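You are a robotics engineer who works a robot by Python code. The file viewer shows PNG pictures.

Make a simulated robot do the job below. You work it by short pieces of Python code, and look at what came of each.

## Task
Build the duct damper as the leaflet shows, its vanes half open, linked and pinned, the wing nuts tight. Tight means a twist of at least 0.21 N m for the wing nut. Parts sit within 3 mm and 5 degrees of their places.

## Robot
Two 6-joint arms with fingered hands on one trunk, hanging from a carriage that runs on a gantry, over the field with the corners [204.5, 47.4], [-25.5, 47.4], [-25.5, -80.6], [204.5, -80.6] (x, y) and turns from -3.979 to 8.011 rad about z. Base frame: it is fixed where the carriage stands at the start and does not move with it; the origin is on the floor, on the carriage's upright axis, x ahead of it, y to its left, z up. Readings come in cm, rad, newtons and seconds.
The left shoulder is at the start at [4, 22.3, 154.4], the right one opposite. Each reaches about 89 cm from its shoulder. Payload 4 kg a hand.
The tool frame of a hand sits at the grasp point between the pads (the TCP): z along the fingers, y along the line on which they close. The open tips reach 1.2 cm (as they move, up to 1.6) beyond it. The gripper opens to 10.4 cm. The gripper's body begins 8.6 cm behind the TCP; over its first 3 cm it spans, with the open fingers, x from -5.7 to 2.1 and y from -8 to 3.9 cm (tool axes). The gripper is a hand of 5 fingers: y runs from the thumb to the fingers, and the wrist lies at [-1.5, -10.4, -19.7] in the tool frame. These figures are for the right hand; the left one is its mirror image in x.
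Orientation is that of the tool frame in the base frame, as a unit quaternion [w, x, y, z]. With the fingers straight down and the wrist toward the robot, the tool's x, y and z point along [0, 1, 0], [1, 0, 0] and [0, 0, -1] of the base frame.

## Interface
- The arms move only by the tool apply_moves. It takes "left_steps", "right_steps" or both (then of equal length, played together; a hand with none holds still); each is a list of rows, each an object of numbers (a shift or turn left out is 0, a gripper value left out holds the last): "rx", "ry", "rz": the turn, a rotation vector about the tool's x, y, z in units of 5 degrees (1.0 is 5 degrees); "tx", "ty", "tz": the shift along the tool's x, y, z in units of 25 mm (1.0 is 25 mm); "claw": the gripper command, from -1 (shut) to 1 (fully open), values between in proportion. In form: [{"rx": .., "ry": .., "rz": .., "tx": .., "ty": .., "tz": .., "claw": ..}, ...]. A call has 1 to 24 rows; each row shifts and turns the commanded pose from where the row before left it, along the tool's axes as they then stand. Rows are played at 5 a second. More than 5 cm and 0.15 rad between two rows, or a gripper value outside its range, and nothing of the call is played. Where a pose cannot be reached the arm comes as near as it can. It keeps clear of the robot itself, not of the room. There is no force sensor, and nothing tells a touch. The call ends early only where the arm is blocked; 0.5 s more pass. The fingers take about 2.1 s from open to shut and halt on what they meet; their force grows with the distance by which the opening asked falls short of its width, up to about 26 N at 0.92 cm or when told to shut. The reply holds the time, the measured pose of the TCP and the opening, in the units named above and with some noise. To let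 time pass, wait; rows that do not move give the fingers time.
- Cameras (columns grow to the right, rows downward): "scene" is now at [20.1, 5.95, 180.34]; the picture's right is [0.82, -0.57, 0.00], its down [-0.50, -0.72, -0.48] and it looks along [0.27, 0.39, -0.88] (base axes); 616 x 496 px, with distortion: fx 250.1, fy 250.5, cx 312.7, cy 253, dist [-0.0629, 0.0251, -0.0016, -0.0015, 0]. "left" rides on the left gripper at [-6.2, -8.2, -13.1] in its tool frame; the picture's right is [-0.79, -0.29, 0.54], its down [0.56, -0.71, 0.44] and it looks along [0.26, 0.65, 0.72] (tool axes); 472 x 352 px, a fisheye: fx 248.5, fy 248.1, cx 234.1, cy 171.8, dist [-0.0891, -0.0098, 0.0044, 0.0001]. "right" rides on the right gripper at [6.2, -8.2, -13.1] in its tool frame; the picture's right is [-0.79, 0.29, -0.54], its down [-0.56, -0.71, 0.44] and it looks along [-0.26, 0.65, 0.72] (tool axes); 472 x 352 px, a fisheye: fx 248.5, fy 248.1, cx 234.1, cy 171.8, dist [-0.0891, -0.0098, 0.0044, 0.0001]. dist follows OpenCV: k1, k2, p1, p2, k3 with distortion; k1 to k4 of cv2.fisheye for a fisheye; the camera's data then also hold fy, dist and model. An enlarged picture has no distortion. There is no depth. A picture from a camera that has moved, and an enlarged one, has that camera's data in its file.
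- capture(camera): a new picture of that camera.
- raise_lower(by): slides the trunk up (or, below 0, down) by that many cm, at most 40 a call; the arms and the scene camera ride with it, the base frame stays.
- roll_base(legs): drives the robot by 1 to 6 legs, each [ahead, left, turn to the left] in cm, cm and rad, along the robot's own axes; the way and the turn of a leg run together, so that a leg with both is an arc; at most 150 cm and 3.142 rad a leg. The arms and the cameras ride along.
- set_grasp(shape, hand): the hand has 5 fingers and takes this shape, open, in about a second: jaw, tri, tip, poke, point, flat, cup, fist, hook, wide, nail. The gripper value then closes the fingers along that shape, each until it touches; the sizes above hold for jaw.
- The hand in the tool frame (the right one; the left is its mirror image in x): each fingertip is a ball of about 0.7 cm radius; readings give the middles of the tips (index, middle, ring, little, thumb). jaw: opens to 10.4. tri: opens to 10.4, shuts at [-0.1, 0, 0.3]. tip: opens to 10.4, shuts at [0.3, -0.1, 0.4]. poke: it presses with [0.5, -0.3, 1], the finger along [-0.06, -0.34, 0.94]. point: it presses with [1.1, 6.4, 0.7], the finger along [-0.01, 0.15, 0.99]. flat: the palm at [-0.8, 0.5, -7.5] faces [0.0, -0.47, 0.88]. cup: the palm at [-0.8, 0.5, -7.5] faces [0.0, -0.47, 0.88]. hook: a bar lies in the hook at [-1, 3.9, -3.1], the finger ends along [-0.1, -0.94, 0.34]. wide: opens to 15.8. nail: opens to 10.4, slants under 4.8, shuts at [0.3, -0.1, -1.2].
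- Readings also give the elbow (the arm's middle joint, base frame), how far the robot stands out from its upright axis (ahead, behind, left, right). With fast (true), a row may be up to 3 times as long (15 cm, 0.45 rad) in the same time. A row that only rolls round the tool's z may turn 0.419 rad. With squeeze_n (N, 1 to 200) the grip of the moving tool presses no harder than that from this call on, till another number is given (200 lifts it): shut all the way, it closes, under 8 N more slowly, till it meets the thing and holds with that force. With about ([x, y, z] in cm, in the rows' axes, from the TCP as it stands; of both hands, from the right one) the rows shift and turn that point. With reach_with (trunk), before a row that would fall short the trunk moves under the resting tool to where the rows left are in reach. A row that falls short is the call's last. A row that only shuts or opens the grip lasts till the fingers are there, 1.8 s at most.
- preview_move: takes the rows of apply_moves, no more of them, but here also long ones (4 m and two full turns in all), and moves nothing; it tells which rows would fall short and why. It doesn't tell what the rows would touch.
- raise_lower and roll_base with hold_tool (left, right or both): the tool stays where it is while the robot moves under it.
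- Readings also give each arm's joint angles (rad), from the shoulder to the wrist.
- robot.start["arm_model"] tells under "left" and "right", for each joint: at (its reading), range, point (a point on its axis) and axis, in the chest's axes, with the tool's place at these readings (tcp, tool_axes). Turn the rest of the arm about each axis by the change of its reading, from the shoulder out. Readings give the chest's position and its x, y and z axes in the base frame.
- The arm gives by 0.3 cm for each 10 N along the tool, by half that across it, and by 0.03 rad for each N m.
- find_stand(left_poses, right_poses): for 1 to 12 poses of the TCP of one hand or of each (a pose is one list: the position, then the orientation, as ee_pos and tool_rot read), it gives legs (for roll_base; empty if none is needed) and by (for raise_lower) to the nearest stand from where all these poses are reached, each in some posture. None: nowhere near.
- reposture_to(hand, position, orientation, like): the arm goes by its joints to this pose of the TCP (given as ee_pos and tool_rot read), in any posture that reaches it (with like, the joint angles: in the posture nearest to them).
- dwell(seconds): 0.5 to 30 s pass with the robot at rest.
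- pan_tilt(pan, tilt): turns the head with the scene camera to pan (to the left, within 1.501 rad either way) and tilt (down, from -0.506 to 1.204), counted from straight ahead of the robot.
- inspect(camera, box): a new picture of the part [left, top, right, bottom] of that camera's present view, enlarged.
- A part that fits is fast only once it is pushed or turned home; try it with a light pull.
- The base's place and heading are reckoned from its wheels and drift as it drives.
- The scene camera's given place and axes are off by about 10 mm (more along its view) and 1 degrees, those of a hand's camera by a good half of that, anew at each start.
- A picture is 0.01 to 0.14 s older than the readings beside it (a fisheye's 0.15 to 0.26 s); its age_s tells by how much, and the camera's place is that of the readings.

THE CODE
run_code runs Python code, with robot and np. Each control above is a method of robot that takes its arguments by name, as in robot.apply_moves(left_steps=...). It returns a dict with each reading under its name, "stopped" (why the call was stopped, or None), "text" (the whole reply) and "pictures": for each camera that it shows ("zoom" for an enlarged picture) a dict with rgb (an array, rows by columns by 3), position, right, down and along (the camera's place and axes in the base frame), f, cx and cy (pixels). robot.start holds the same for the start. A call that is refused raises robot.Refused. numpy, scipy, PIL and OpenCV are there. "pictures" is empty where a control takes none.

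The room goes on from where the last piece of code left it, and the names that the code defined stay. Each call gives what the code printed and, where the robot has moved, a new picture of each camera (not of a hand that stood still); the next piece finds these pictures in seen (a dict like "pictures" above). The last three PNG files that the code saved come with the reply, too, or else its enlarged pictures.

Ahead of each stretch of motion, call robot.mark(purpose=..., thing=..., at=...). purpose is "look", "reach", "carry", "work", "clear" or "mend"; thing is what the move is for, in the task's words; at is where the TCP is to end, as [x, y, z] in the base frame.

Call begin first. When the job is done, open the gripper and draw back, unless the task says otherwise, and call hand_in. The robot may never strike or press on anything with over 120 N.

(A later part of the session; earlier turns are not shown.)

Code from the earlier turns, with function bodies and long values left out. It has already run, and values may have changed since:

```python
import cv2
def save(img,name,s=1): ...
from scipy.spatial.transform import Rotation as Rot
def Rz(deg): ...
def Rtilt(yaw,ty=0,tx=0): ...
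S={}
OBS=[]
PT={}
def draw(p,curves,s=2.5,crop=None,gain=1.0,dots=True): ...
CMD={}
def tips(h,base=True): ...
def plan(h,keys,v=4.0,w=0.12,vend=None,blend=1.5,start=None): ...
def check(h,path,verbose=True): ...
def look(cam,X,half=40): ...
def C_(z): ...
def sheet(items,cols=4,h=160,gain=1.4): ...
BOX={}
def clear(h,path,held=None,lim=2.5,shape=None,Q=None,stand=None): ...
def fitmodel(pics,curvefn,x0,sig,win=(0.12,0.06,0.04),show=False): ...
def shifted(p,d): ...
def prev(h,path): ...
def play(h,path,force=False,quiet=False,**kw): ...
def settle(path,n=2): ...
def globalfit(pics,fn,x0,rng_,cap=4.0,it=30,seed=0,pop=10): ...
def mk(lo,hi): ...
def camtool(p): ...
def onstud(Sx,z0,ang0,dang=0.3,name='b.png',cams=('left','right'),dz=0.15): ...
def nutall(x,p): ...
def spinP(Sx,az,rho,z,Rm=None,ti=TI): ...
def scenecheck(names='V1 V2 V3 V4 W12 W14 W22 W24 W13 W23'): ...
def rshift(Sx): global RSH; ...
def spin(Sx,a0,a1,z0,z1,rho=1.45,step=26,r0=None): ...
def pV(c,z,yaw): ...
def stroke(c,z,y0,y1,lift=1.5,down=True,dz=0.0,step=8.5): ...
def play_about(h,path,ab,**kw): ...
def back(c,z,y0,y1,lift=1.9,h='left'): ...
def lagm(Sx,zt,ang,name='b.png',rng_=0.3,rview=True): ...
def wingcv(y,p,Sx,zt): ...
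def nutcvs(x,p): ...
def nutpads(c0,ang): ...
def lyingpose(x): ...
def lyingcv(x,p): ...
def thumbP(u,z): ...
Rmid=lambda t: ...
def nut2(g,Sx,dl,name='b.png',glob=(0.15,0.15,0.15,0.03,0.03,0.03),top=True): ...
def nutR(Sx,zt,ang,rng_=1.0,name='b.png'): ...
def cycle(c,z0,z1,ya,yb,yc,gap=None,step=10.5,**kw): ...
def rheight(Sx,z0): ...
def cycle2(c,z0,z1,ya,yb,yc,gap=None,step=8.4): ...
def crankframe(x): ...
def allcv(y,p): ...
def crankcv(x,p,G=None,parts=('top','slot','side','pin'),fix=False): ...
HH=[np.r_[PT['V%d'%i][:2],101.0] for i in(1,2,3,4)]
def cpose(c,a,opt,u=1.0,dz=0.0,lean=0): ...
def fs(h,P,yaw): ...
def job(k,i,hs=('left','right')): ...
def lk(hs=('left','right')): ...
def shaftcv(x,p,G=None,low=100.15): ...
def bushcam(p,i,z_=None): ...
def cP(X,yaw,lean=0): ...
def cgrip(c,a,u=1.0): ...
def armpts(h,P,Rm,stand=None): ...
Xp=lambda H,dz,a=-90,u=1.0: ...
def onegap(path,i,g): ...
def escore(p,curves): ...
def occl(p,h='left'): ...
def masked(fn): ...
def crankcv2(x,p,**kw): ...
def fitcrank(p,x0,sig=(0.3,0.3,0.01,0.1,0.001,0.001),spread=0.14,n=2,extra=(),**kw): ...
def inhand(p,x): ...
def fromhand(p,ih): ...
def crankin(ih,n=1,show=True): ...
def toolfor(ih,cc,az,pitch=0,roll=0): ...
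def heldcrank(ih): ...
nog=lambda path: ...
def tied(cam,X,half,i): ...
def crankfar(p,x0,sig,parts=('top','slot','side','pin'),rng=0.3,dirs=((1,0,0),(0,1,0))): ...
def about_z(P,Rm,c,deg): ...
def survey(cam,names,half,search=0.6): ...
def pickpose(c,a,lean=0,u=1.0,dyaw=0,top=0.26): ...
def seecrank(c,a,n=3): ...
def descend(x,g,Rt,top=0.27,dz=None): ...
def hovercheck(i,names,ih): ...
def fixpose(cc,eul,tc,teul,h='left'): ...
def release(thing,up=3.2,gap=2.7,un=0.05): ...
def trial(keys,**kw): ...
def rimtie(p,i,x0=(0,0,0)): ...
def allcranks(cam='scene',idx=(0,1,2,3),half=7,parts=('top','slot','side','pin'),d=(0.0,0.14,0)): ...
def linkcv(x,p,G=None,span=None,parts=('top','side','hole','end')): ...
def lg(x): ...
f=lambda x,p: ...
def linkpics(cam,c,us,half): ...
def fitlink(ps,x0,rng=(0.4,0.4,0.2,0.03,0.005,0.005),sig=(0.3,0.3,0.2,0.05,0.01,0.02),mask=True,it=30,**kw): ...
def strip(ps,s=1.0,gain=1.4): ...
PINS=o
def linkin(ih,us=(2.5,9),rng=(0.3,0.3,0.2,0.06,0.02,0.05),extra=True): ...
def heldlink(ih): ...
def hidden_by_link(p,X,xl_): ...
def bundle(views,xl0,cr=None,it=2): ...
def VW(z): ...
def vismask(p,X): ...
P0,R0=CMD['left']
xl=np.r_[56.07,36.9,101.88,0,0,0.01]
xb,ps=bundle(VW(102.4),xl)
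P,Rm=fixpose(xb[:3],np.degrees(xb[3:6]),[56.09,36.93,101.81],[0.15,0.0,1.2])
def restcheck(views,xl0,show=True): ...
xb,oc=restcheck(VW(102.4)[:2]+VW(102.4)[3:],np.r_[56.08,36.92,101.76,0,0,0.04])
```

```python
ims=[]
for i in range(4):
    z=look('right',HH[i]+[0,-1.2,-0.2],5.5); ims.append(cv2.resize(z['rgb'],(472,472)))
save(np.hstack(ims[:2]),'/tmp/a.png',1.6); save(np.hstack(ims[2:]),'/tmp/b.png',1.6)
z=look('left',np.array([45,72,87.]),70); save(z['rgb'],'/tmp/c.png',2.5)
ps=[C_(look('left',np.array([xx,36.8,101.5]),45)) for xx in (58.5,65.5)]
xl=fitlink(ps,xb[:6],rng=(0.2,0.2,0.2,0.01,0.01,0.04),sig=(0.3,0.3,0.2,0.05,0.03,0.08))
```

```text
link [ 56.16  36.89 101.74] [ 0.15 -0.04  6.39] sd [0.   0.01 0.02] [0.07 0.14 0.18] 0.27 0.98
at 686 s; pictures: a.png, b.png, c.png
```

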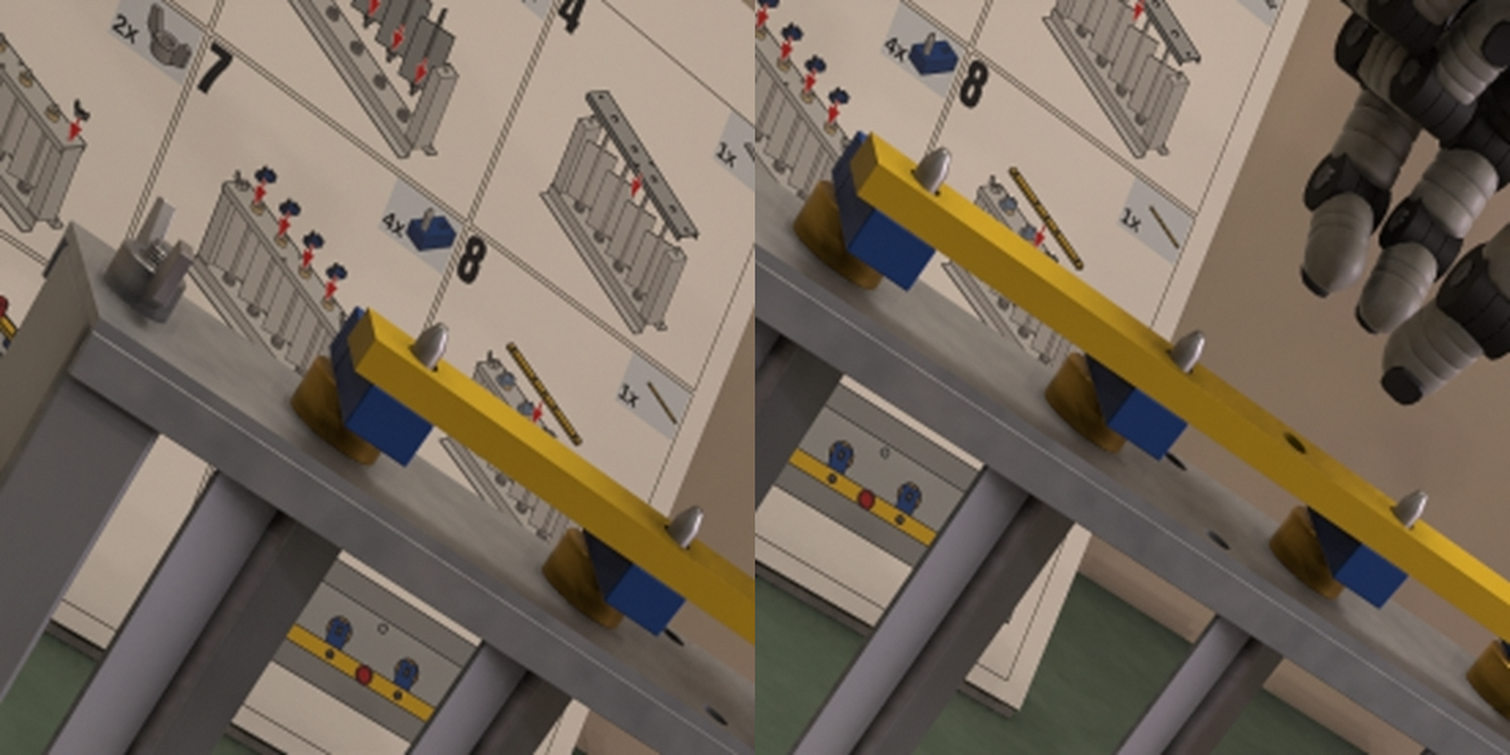

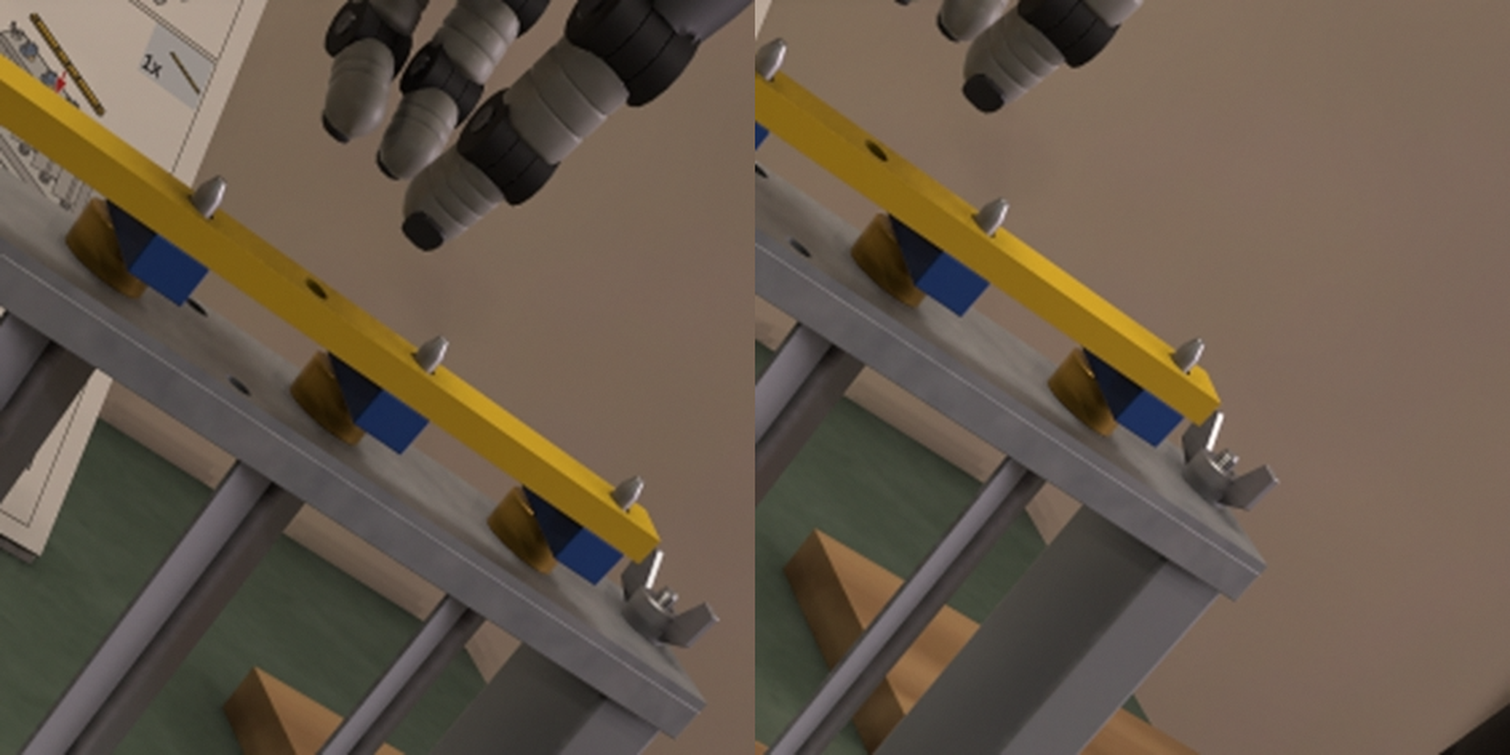

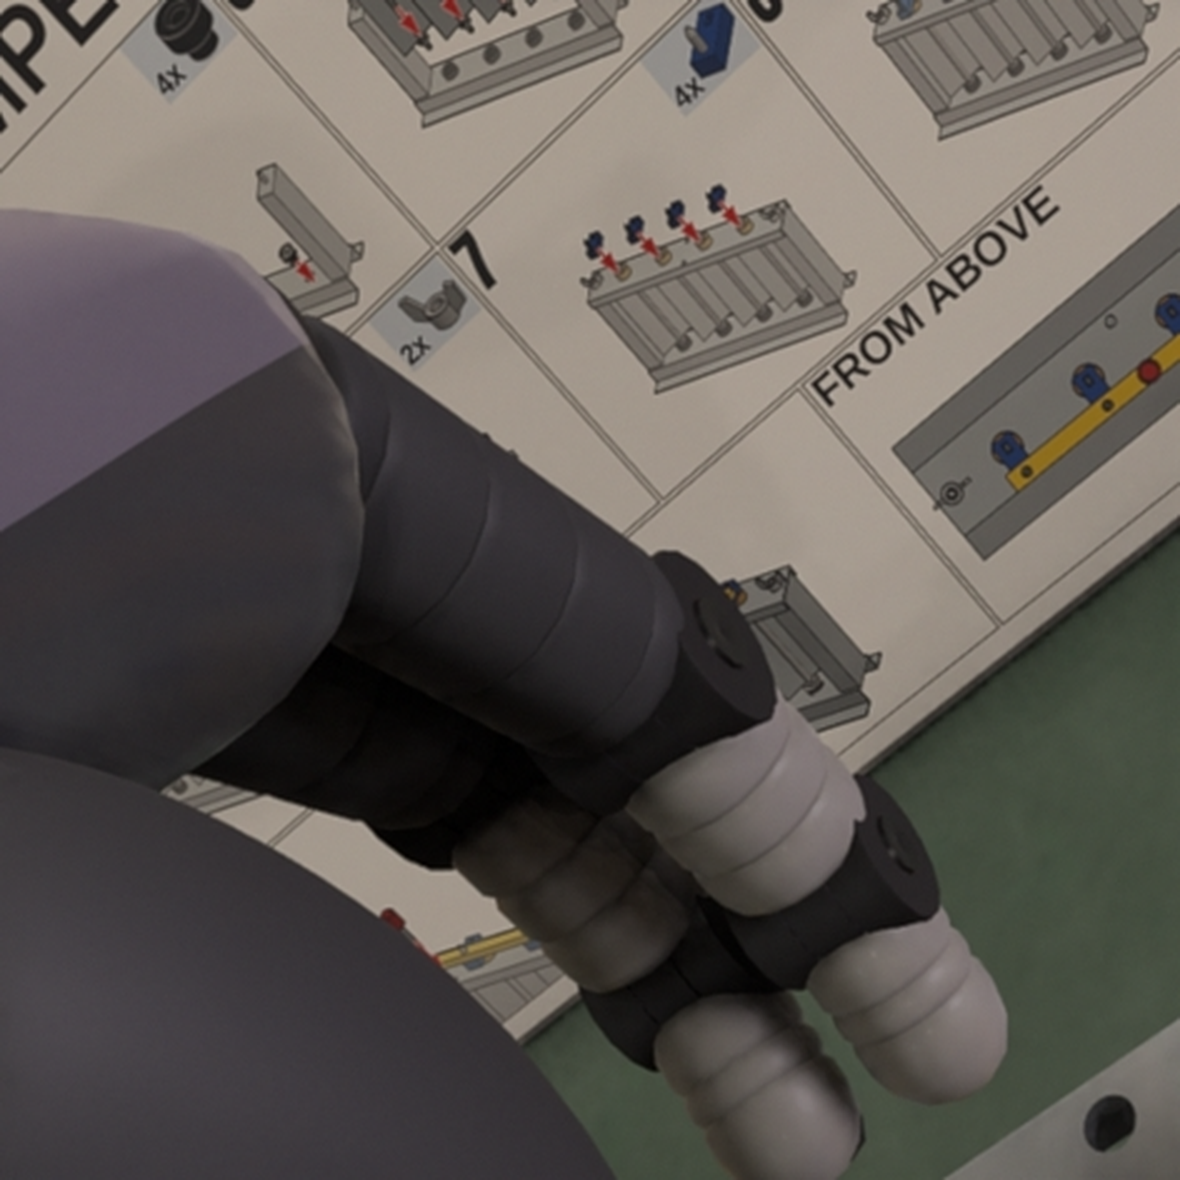

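```python
ims=[]; PP={}
for cam,h in (('scene',9),('left',14),('right',8)):
    p=C_(look(cam,np.array([78.5,46.5,82.6]),h)); PP[cam]=p; ims.append(cv2.resize(draw(p,[np.array([[78.5,46.5,82.6]])],1,gain=1.3),(int(p['rgb'].shape[1]*500/p['rgb'].shape[0]),500)))
save(np.hstack(ims),'/tmp/a.png')
import glob,os
print([ (o['n'],o['cam']) for o in OBS[-5:]], [k for k in PT])
```

```text
[('W24', 'scene'), ('W13', 'left'), ('W14', 'left'), ('W23', 'left'), ('W24', 'left')] ['Afb', 'Aff', 'Atb', 'Atf', 'B1', 'B2', 'B3', 'B4', 'BH', 'Bfl', 'Bfr', 'Btl', 'Btr', 'Cfb', 'Cff', 'Ctb', 'Ctf', 'Dfl', 'Dfr', 'Dtl', 'Dtr', 'H1', 'H2', 'H3', 'H4', 'K1', 'K2', 'K3', 'K4', 'L2', 'L3', 'L4', 'L5', 'NL', 'NR', 'PLfl', 'PLfr', 'PRfl', 'PRfr', 'RH1', 'RH2', 'RH3', 'RH4', 'RMB', 'RMF', 'RSL', 'RSR', 'SL', 'SR', 'W11', 'W12', 'W13', 'W14', 'W21', 'W22', 'W23', 'W24', 'Y1', 'Y2', 'Y3', 'Y4', 'T1', 'T2', 'T3', 'T4', 'U1', 'U2', 'U3', 'U4', 'UMF', 'UMB', 'USL', 'USR', 'V1', 'V2', 'V3', 'V4']
at 686 s; pictures: a.png
```

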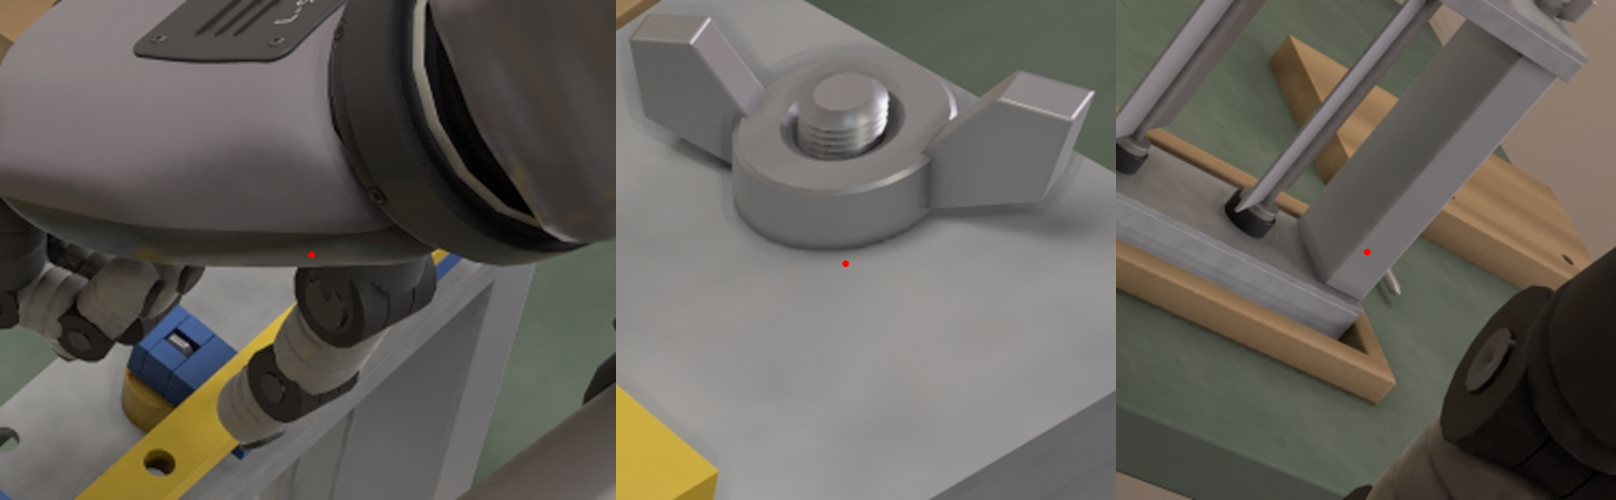

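```python
BOX['linkon']=mk([44.2,36.0,100.9],[67.9,37.6,101.9])
g=5.5; th=np.array([0,-(g/2+0.72),0.3]); ix=np.array([-0.87,g/2+0.72,0.42]); mid=(th+ix)/2
Rm=Rtilt(7.6,0,-1.0); Xc=np.array([56.07,40.24,101.74]); P=Xc-Rm@mid-[-0.2,-0.03,0.0]
print(P+th@Rm.T,P+ix@Rm.T)
keys=[(P+[0,0,3.2],Rz(18)@Rm,None),(P+[0,0,0.7],Rm,None,1.0)]
path=onegap(settle(plan('left',keys,v=3,w=0.135),1),0,g); check('left',path); clear('left',[(p_,r,g) for p_,r,_ in path]+[(P-[0,0,0.35],Rm,g)],lim=1.5); print(prev('left',path))
```

```text
[ 52.77  40.24 101.74] [ 59.77  40.3  101.74]
rows 13 err 0.0 margins [1.61 0.27 0.71 2.25 0.39 1.43] min|q6| 1.16 max dq [0.06 0.04 0.12 0.11 0.05 0.14] end q [ 0.46  0.39  1.33  0.21 -1.16  0.23]
clear {'fingers-shaft3': (-0.0, 13), 'fingers-crank3': (-0.3, 13), 'thumb-shaft2': (-0.2, 13), 'thumb-crank2': (-0.4, 13), 'fingers-bush3': (0.7, 13), 'thumb-bush2': (0.7, 13)}
['every row is in reach']
at 686 s; pictures: scene
```

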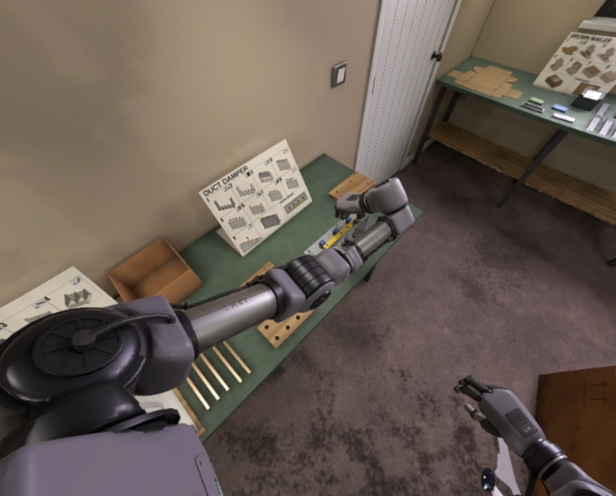

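```python
robot.mark(purpose='mend',thing='cranks (seat them level under the link)',at=[float(v) for v in P-[0,0,0.3]])
play('left',path); print(tips('left')[[0,1,4]],S['left_fingertips'])
def shots():
    ims=[]
    for cam,X,h in (('scene',(52.6,39.5,101.5),7),('scene',(59.6,39.5,101.5),7),('left',(52.6,39,101.3),36),('left',(59.6,39,101.3),30),('right',(52.6,39.5,101.5),8),('right',(59.6,39.5,101.5),8)):
        p=C_(look(cam,np.array(X),h)); ims.append(cv2.resize(draw(p,[],1,gain=1.4),(500,440 if cam!='scene' else 403)))
    ims=[np.pad(i,((0,440-i.shape[0]),(0,0),(0,0))) for i in ims]
    save(np.vstack([np.hstack(ims[0::2]),np.hstack(ims[1::2])]),'/tmp/a.png')
shots()
```

```text
left t 689.0 P [ 56.24  40.65 102.71] dP [ 0.03 -0.05 -0.09] dR [-0.15  0.1  -0.47] gap 5.37 chest z 144.01
[[ 59.76  40.17 102.37]
 [ 59.59  42.1  102.32]
 [ 52.72  40.21 102.41]] [[-0.91, 3.43, 0.4], [1.02, 3.5, 0.44], [2.57, -0.69, -5.44], [4.2, -1.06, -6.25], [0.0, -3.55, 0.25]]
at 689 s; pictures: scene, left, a.png
```

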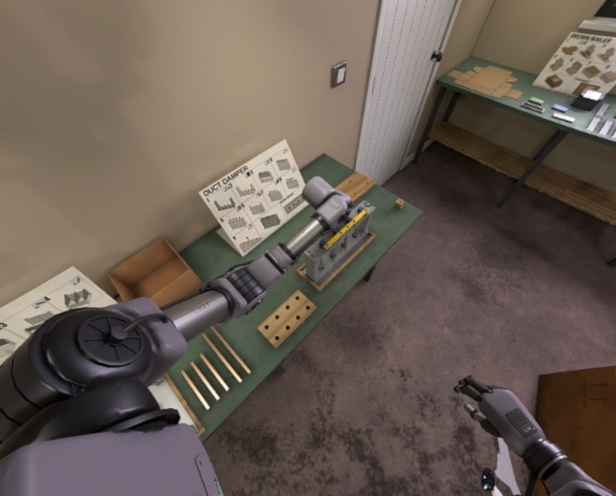

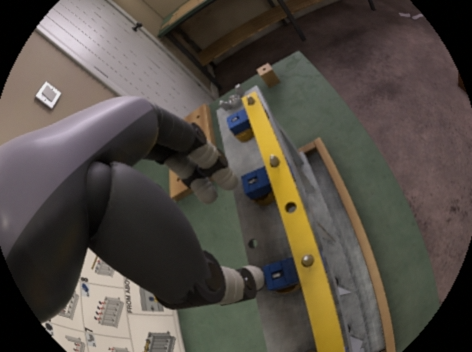

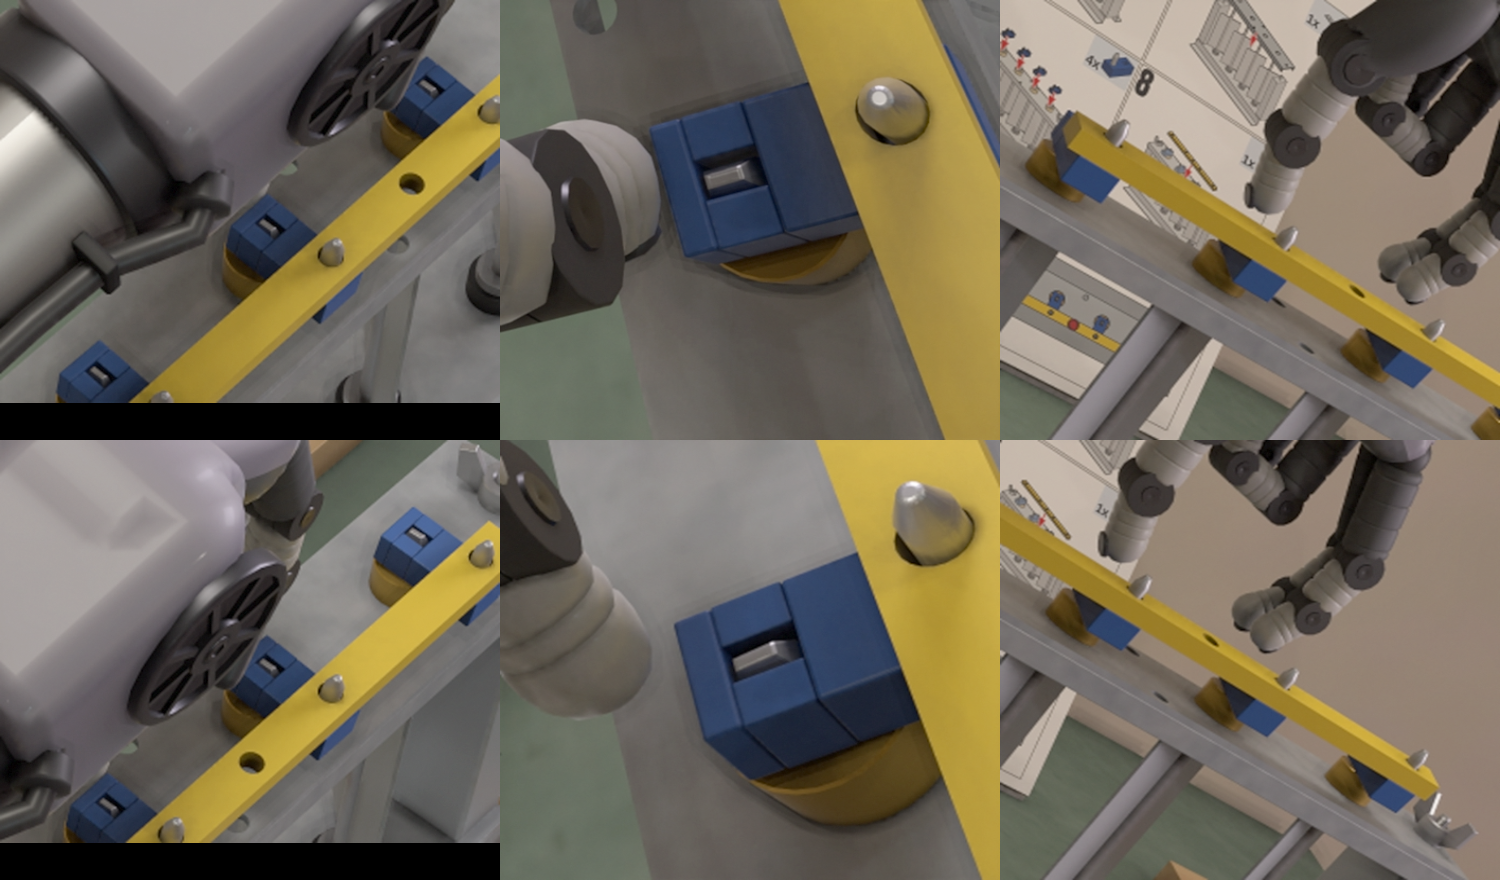

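```python
def leftstate(ids=(1,2),xl0=None,cr0=None,us=(52.6,58.5),roll=0.1,show=True):
    ps=[C_(look('left',np.array([xx,38.0,101.3]),48)) for xx in us]
    xl=fitlink(ps,xl0 if xl0 is not None else np.r_[56.15,36.8,101.75,0,0,roll],rng=(0.35,0.35,0.25,0.01,0.01,0.07),sig=(0.3,0.3,0.2,0.05,0.03,0.1),it=40); out={}; Pt,Rt=camtool(ps[0]); T=Pt+np.array(S['left_fingertips'])@Rt.T
    cl,Rl=crankframe(xl)
    for i,p in zip(ids,ps):
        def f(x,p):
            cv=crankcv2(x,p,parts=('top','side','slot'))
            if '_m2' not in p: p['_m2']=[~hidden_by_link(p,X,xl)&vismask(p,X) for X,_ in cv]
            return [(X[m],0) for (X,_),m in zip(cv,p['_m2']) if m.sum()>=2]
        x0=np.r_[cl+Rl@[(i-1.5)*7,2.095,-0.8],-np.pi/2,xl[5],0]; p.pop('_vis',None); f(x0,p)
        xg,s=globalfit([p],f,x0,np.array([0.12,0.12,0.15,0.04,0.08,0.03]),it=30)
        x,sd,e=fitmodel([p],f,xg,[0.1,0.1,0.04,0.05,0.06,0.05],win=(0.06,0.04)); out[i]=x; cc,Rc=crankframe(x); p['cv']+=[c for c,_ in f(x,p)]
        j=np.linalg.norm(T-cc,axis=1).argmin(); print('crank',i,x[:3],np.degrees(x[3:]),'sd',np.degrees(sd[4]).round(2),round(e,2),'tip',j,'from rear edge',T[j]-(cc+Rc@[-0.788,0,0]))
    if show: save(strip(ps,1.5),'/tmp/b.png')
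    return xl,out
xl,oc=leftstate()
```

```text
link [ 56.2   36.78 101.83] [0.25 1.92 6.8 ] sd [0.02 0.01 0.04] [0.06 0.25 1.34] 0.67 0.99
crank 1 [ 52.8   38.96 101.12] [-91.06   6.89   0.26] sd 1.06 0.53 tip 4 from rear edge [-0.03  0.46  1.22]
crank 2 [ 59.82  38.95 101.03] [-91.14   6.65  -0.26] sd 0.66 0.58 tip 0 from rear edge [-0.01  0.44  1.29]
at 689 s; pictures: b.png
```

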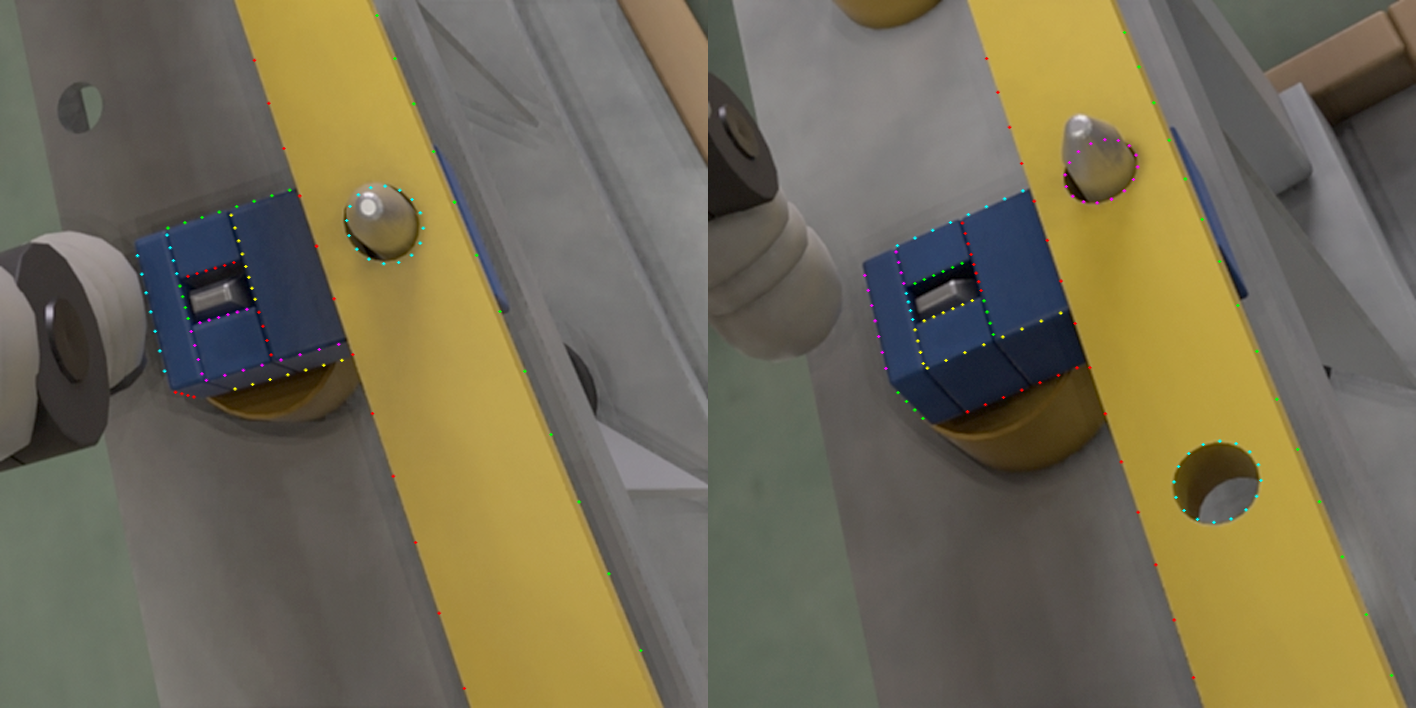

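```python
P0,R0=CMD['left']; PH=P0.copy()
play('left',[(P0+[0,-y_,-d],R0,None) for d,y_ in ((0.35,0.02),(0.6,0.04),(0.76,0.05),(0.9,0.06),(0.9,0.06))]); print(S['left_fingertips'])
xl,oc=leftstate(roll=0.04); shots()
```

```text
left t 690.6 P [ 56.28  40.71 102.32] dP [0.07 0.07 0.42] dR [-0.01  0.43 -0.38] gap 5.6 chest z 144.01
[[-0.91, 3.43, 0.4], [1.02, 3.5, 0.44], [2.57, -0.69, -5.44], [4.2, -1.06, -6.25], [0.12, -3.57, 0.38]]
link [ 56.25  37.08 101.78] [-0.59  0.19  0.18] sd [0.01 0.   0.01] [0.04 0.15 0.17] 0.3 1.0
crank 1 [ 52.74  39.14 101.08] [-90.49   2.11   0.62] sd 0.48 0.57 tip 4 from rear edge [0.11 0.54 0.78]
crank 2 [ 59.77  39.14 101.04] [-91.25   3.42  -0.14] sd 0.48 0.39 tip 0 from rear edge [0.14 0.38 0.86]
at 691 s; pictures: scene, left, b.png, a.png
```

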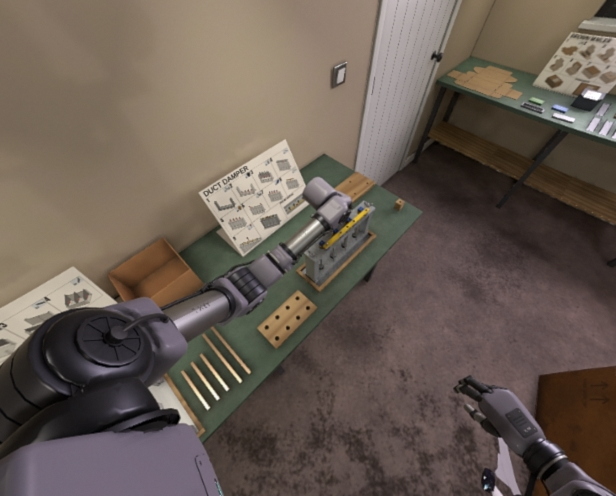

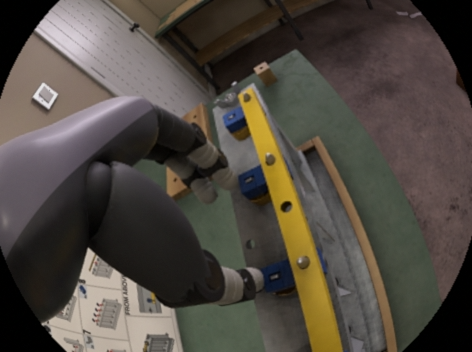

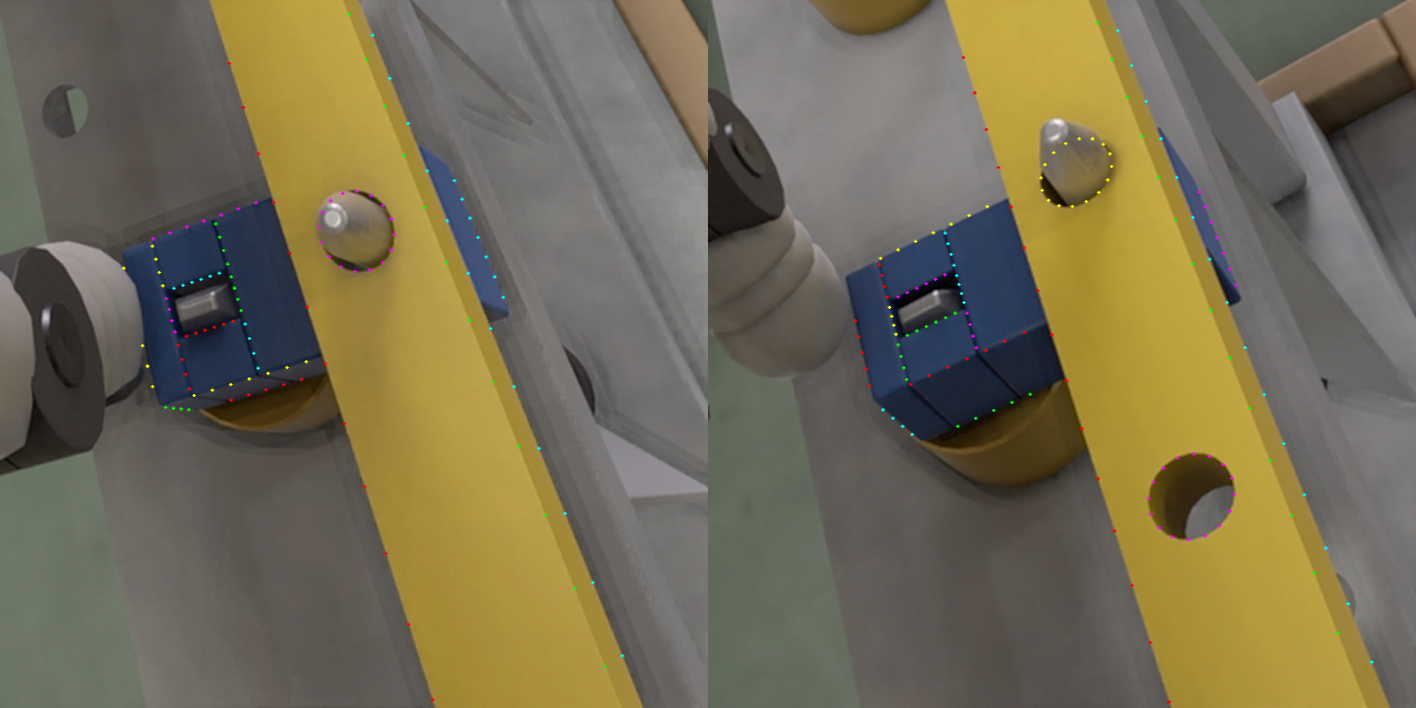

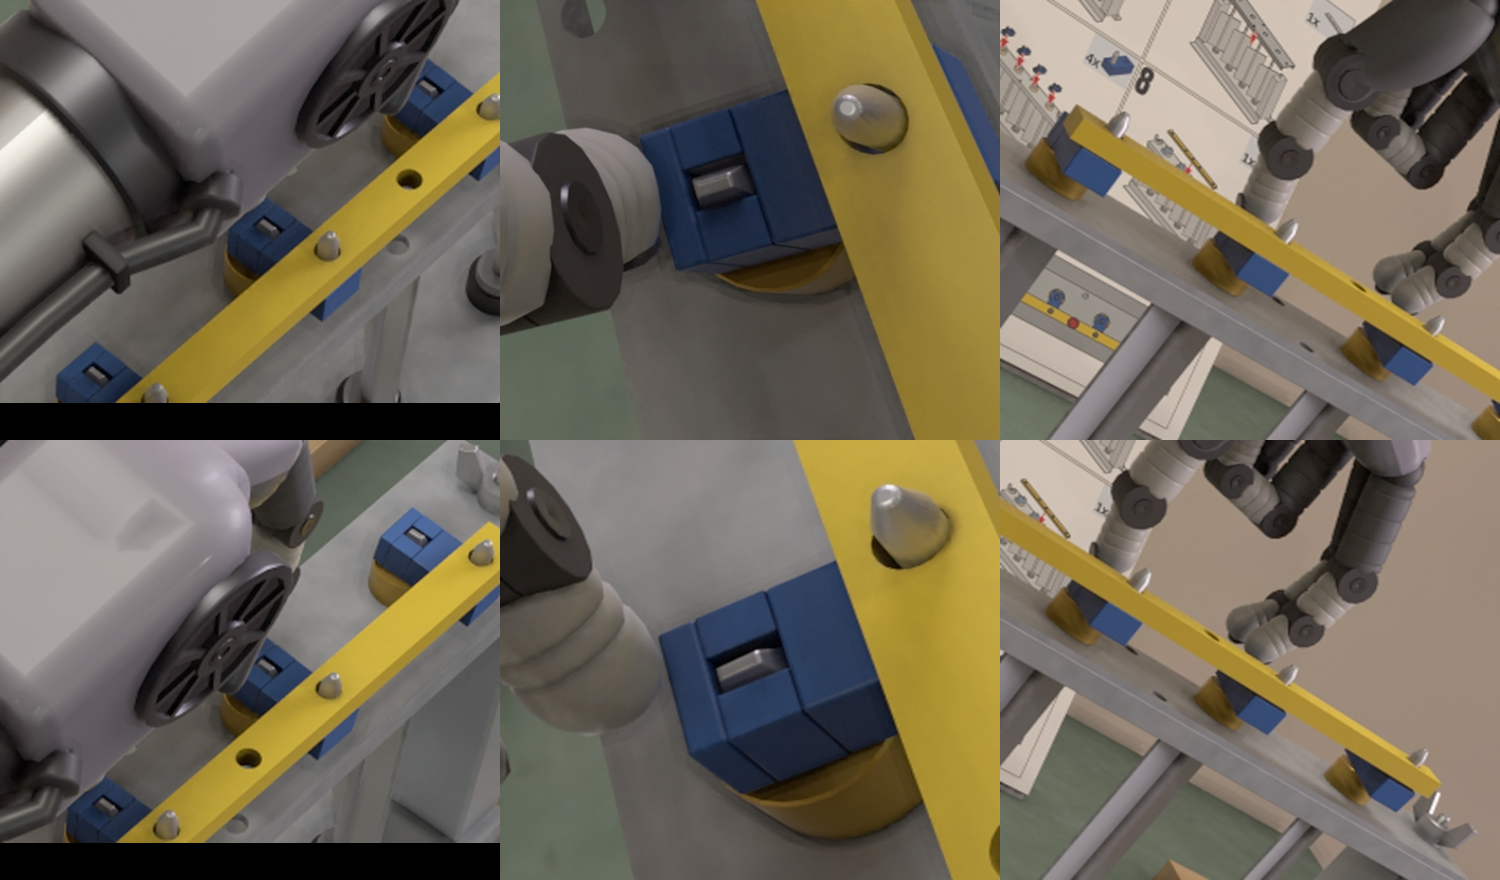

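```python
P0,R0=CMD['left']; th=np.array([0,-3.55,0.9]); R1=R0@Rot.from_euler('x',3.0,degrees=True).as_matrix(); P1=P0+R0@th-R1@th+[0,0,0.2]
path=nog(plan('left',[(P1+[0,-0.05,0],R1,None,0.2),(P1+[0,-0.2,0],R1,None,0.08)],w=0.03,blend=0)); play('left',settle(path,1)); print(S['left_fingertips'])
xl,oc=leftstate(roll=0.0); shots()
def scenecr(ids=(0,1,2,3),xl=None,d=(0,0.13,0),p0=None):
    out={}; items=[]
    p=shifted(C_(look('scene',np.array([56,37.5,101.5]),24)),np.array(d)); xl=fitlink([p],np.r_[56.07,36.9,101.8,0,0,0.04],rng=(0.2,0.25,0.15,0.012,0.01,0.09),sig=(0.2,0.2,0.1,0.02,0.01,0.1),mask=False,it=40); cl,Rl=crankframe(xl)
    for i in ids:
        p=shifted(C_(look('scene',HH[i]+[0,-1,0],7)),np.array(d))
        def f(x,p):
            cv=crankcv2(x,p,parts=('top','side','slot','pin'))
            if '_m2' not in p: p['_m2']=[~hidden_by_link(p,X,xl) for X,_ in cv]
            return [(X[m],0) for (X,_),m in zip(cv,p['_m2']) if m.sum()>=2]
        x0=np.r_[HH[i][0],39.03,101.04,-np.pi/2,0.06,0]; f(x0,p)
        xg,s=globalfit([p],f,x0,np.array([0.12,0.15,0.08,0.05,0.08,0.02]),it=40)
        x,sd,e=fitmodel([p],f,xg,[0.1,0.1,0.03,0.05,0.06,0.02],win=(0.06,0.04)); out[i]=x; cc,Rc=crankframe(x); items.append((p,[c for c,_ in f(x,p)],HH[i]+[0,-1,0],2.8))
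        print('scene crank',i,x[:3],np.degrees(x[3:]),'sd',np.degrees(sd[4]).round(2),round(e,2),'base at rim',(cc+Rc@[0.95,0,-1.066])[1:])
    save(sheet(items,4,180),'/tmp/c.png'); return xl,out
_=scenecr()
```

```text
left t 692.1 P [ 56.25  40.55 102.13] dP [-0.    0.1   0.22] dR [-0.06  0.27 -0.54] gap 5.4 chest z 144.01
[[-0.91, 3.43, 0.4], [1.02, 3.5, 0.44], [2.57, -0.69, -5.44], [4.2, -1.06, -6.25], [-0.03, -3.41, 0.33]]
link [ 56.19  37.   101.76] [-0.51 -0.02  0.56] sd [0.01 0.   0.01] [0.04 0.16 0.17] 0.28 0.99
crank 1 [ 52.7   39.13 100.95] [-90.88  -3.1    0.46] sd 0.59 0.51 tip 4 from rear edge [0.15 0.31 0.99]
crank 2 [ 59.7   39.02 101.  ] [-91.42   1.16  -0.61] sd 0.58 0.58 tip 0 from rear edge [0.04 0.4  0.55]
link [ 56.04  36.85 101.87] [-0.53  0.14  0.7 ] sd [0.05 0.03 0.08] [0.05 0.1  0.28] 0.23 0.99
scene crank 0 [ 45.62  39.07 100.98] [-90.74   2.02  -0.39] sd 0.21 0.7 base at rim [38.16 99.88]
scene crank 1 [ 52.62  38.99 100.98] [-90.57   0.2   -0.49] sd 0.2 0.49 base at rim [38.04 99.91]
scene crank 2 [ 59.58  38.89 101.03] [-90.85   0.59  -0.45] sd 0.27 0.53 base at rim [37.95 99.96]
scene crank 3 [ 66.6   38.99 101.01] [-88.51   5.8   -0.31] sd 0.2 0.56 base at rim [38.16 99.85]
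at 692 s; pictures: scene, b.png, a.png, c.png
```

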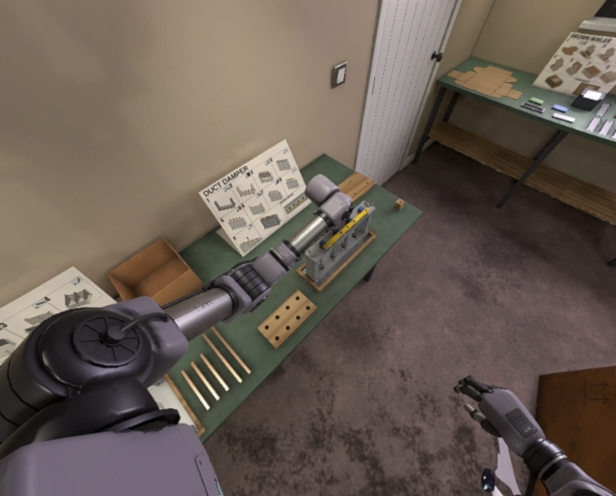

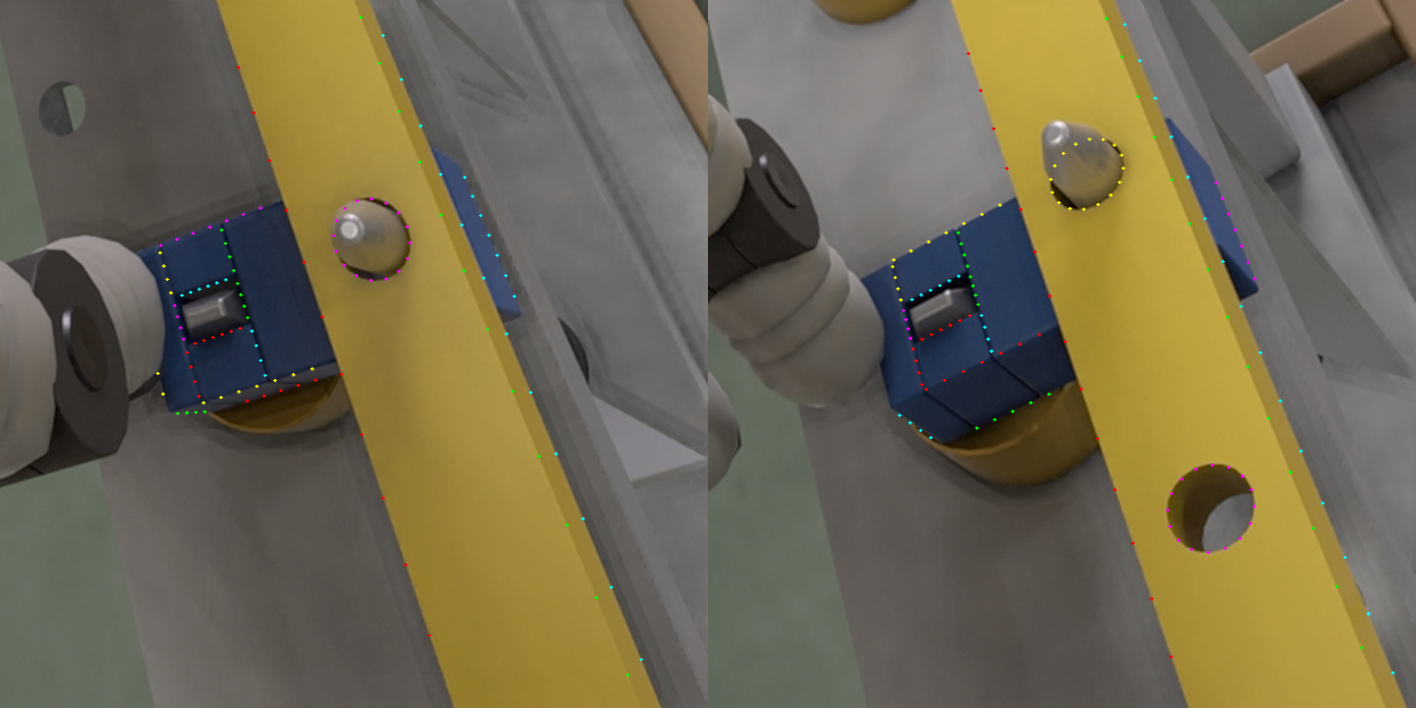

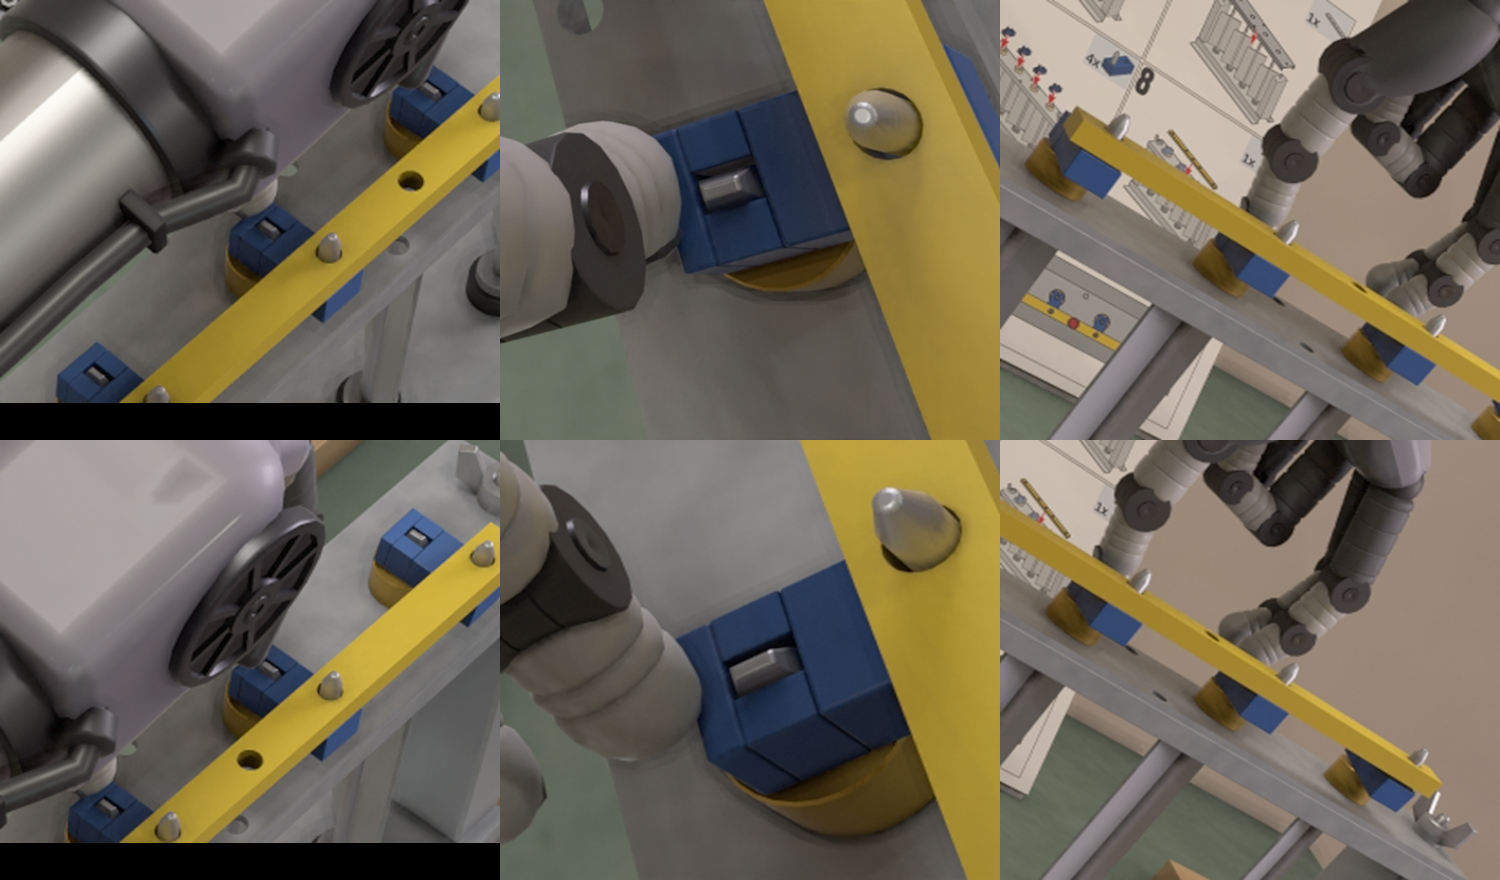

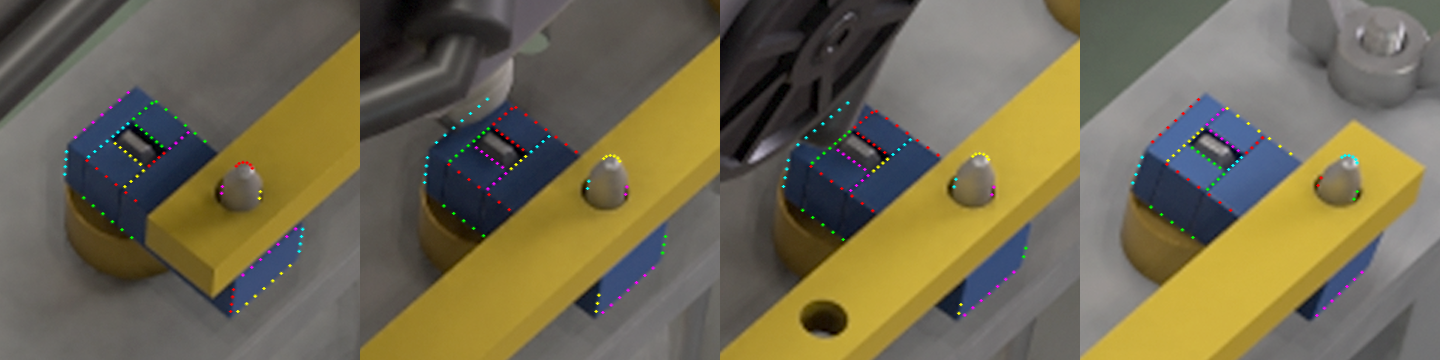

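```python
P0,R0=CMD['left']; ixp=P0+R0@np.array([-0.9,3.45,0.9]); P1,R1=about_z(P0,R0,ixp,1.2)
play('left',[(P1,R1,None),(P1+[0,0,0.12],R1,None),(P1+[0,0,0.28],R1,None),(P1+[0,0,0.5],R1,None),(P1+[0,0.1,1.0],R1,None),(P1+[0,0.2,1.7],R1,None)])
xl,oc=leftstate(roll=0.05); xs_,oc_=scenecr(); print(S['clock'])
```

```text
left t 693.8 P [ 56.24  40.37 103.56] dP [-0.   -0.2  -0.05] dR [-0.03  0.11 -0.69] gap 5.49 chest z 144.0
link [ 56.12  36.76 101.75] [0.47 1.99 7.57] sd [0.01 0.01 0.03] [0.06 0.25 1.4 ] 0.7 1.0
crank 1 [ 52.63  38.92 101.19] [-90.22   4.52   0.01] sd 1.19 0.52 tip 4 from rear edge [0.   0.33 2.07]
crank 2 [ 59.69  38.95 100.98] [-90.43   7.69  -0.57] sd 0.79 0.65 tip 0 from rear edge [-0.02  0.38  1.68]
link [ 56.04  36.69 101.72] [0.01 0.1  6.52] sd [0.05 0.03 0.07] [0.04 0.09 0.28] 0.28 0.99
scene crank 0 [ 45.59  38.96 101.1 ] [-90.87   6.24  -0.75] sd 0.22 0.52 base at rim [38.13 99.94]
scene crank 1 [ 52.58  38.91 101.04] [-89.38   6.3   -0.22] sd 0.2 0.49 base at rim [38.08 99.88]
scene crank 2 [ 59.57  38.85 101.1 ] [-90.74   6.39  -0.46] sd 0.22 0.46 base at rim [38.03 99.94]
scene crank 3 [ 66.52  38.96 101.08] [-88.37   6.23  -0.39] sd 0.18 0.55 base at rim [38.13 99.92]
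693.8
at 694 s; pictures: scene, left, b.png, c.png
```

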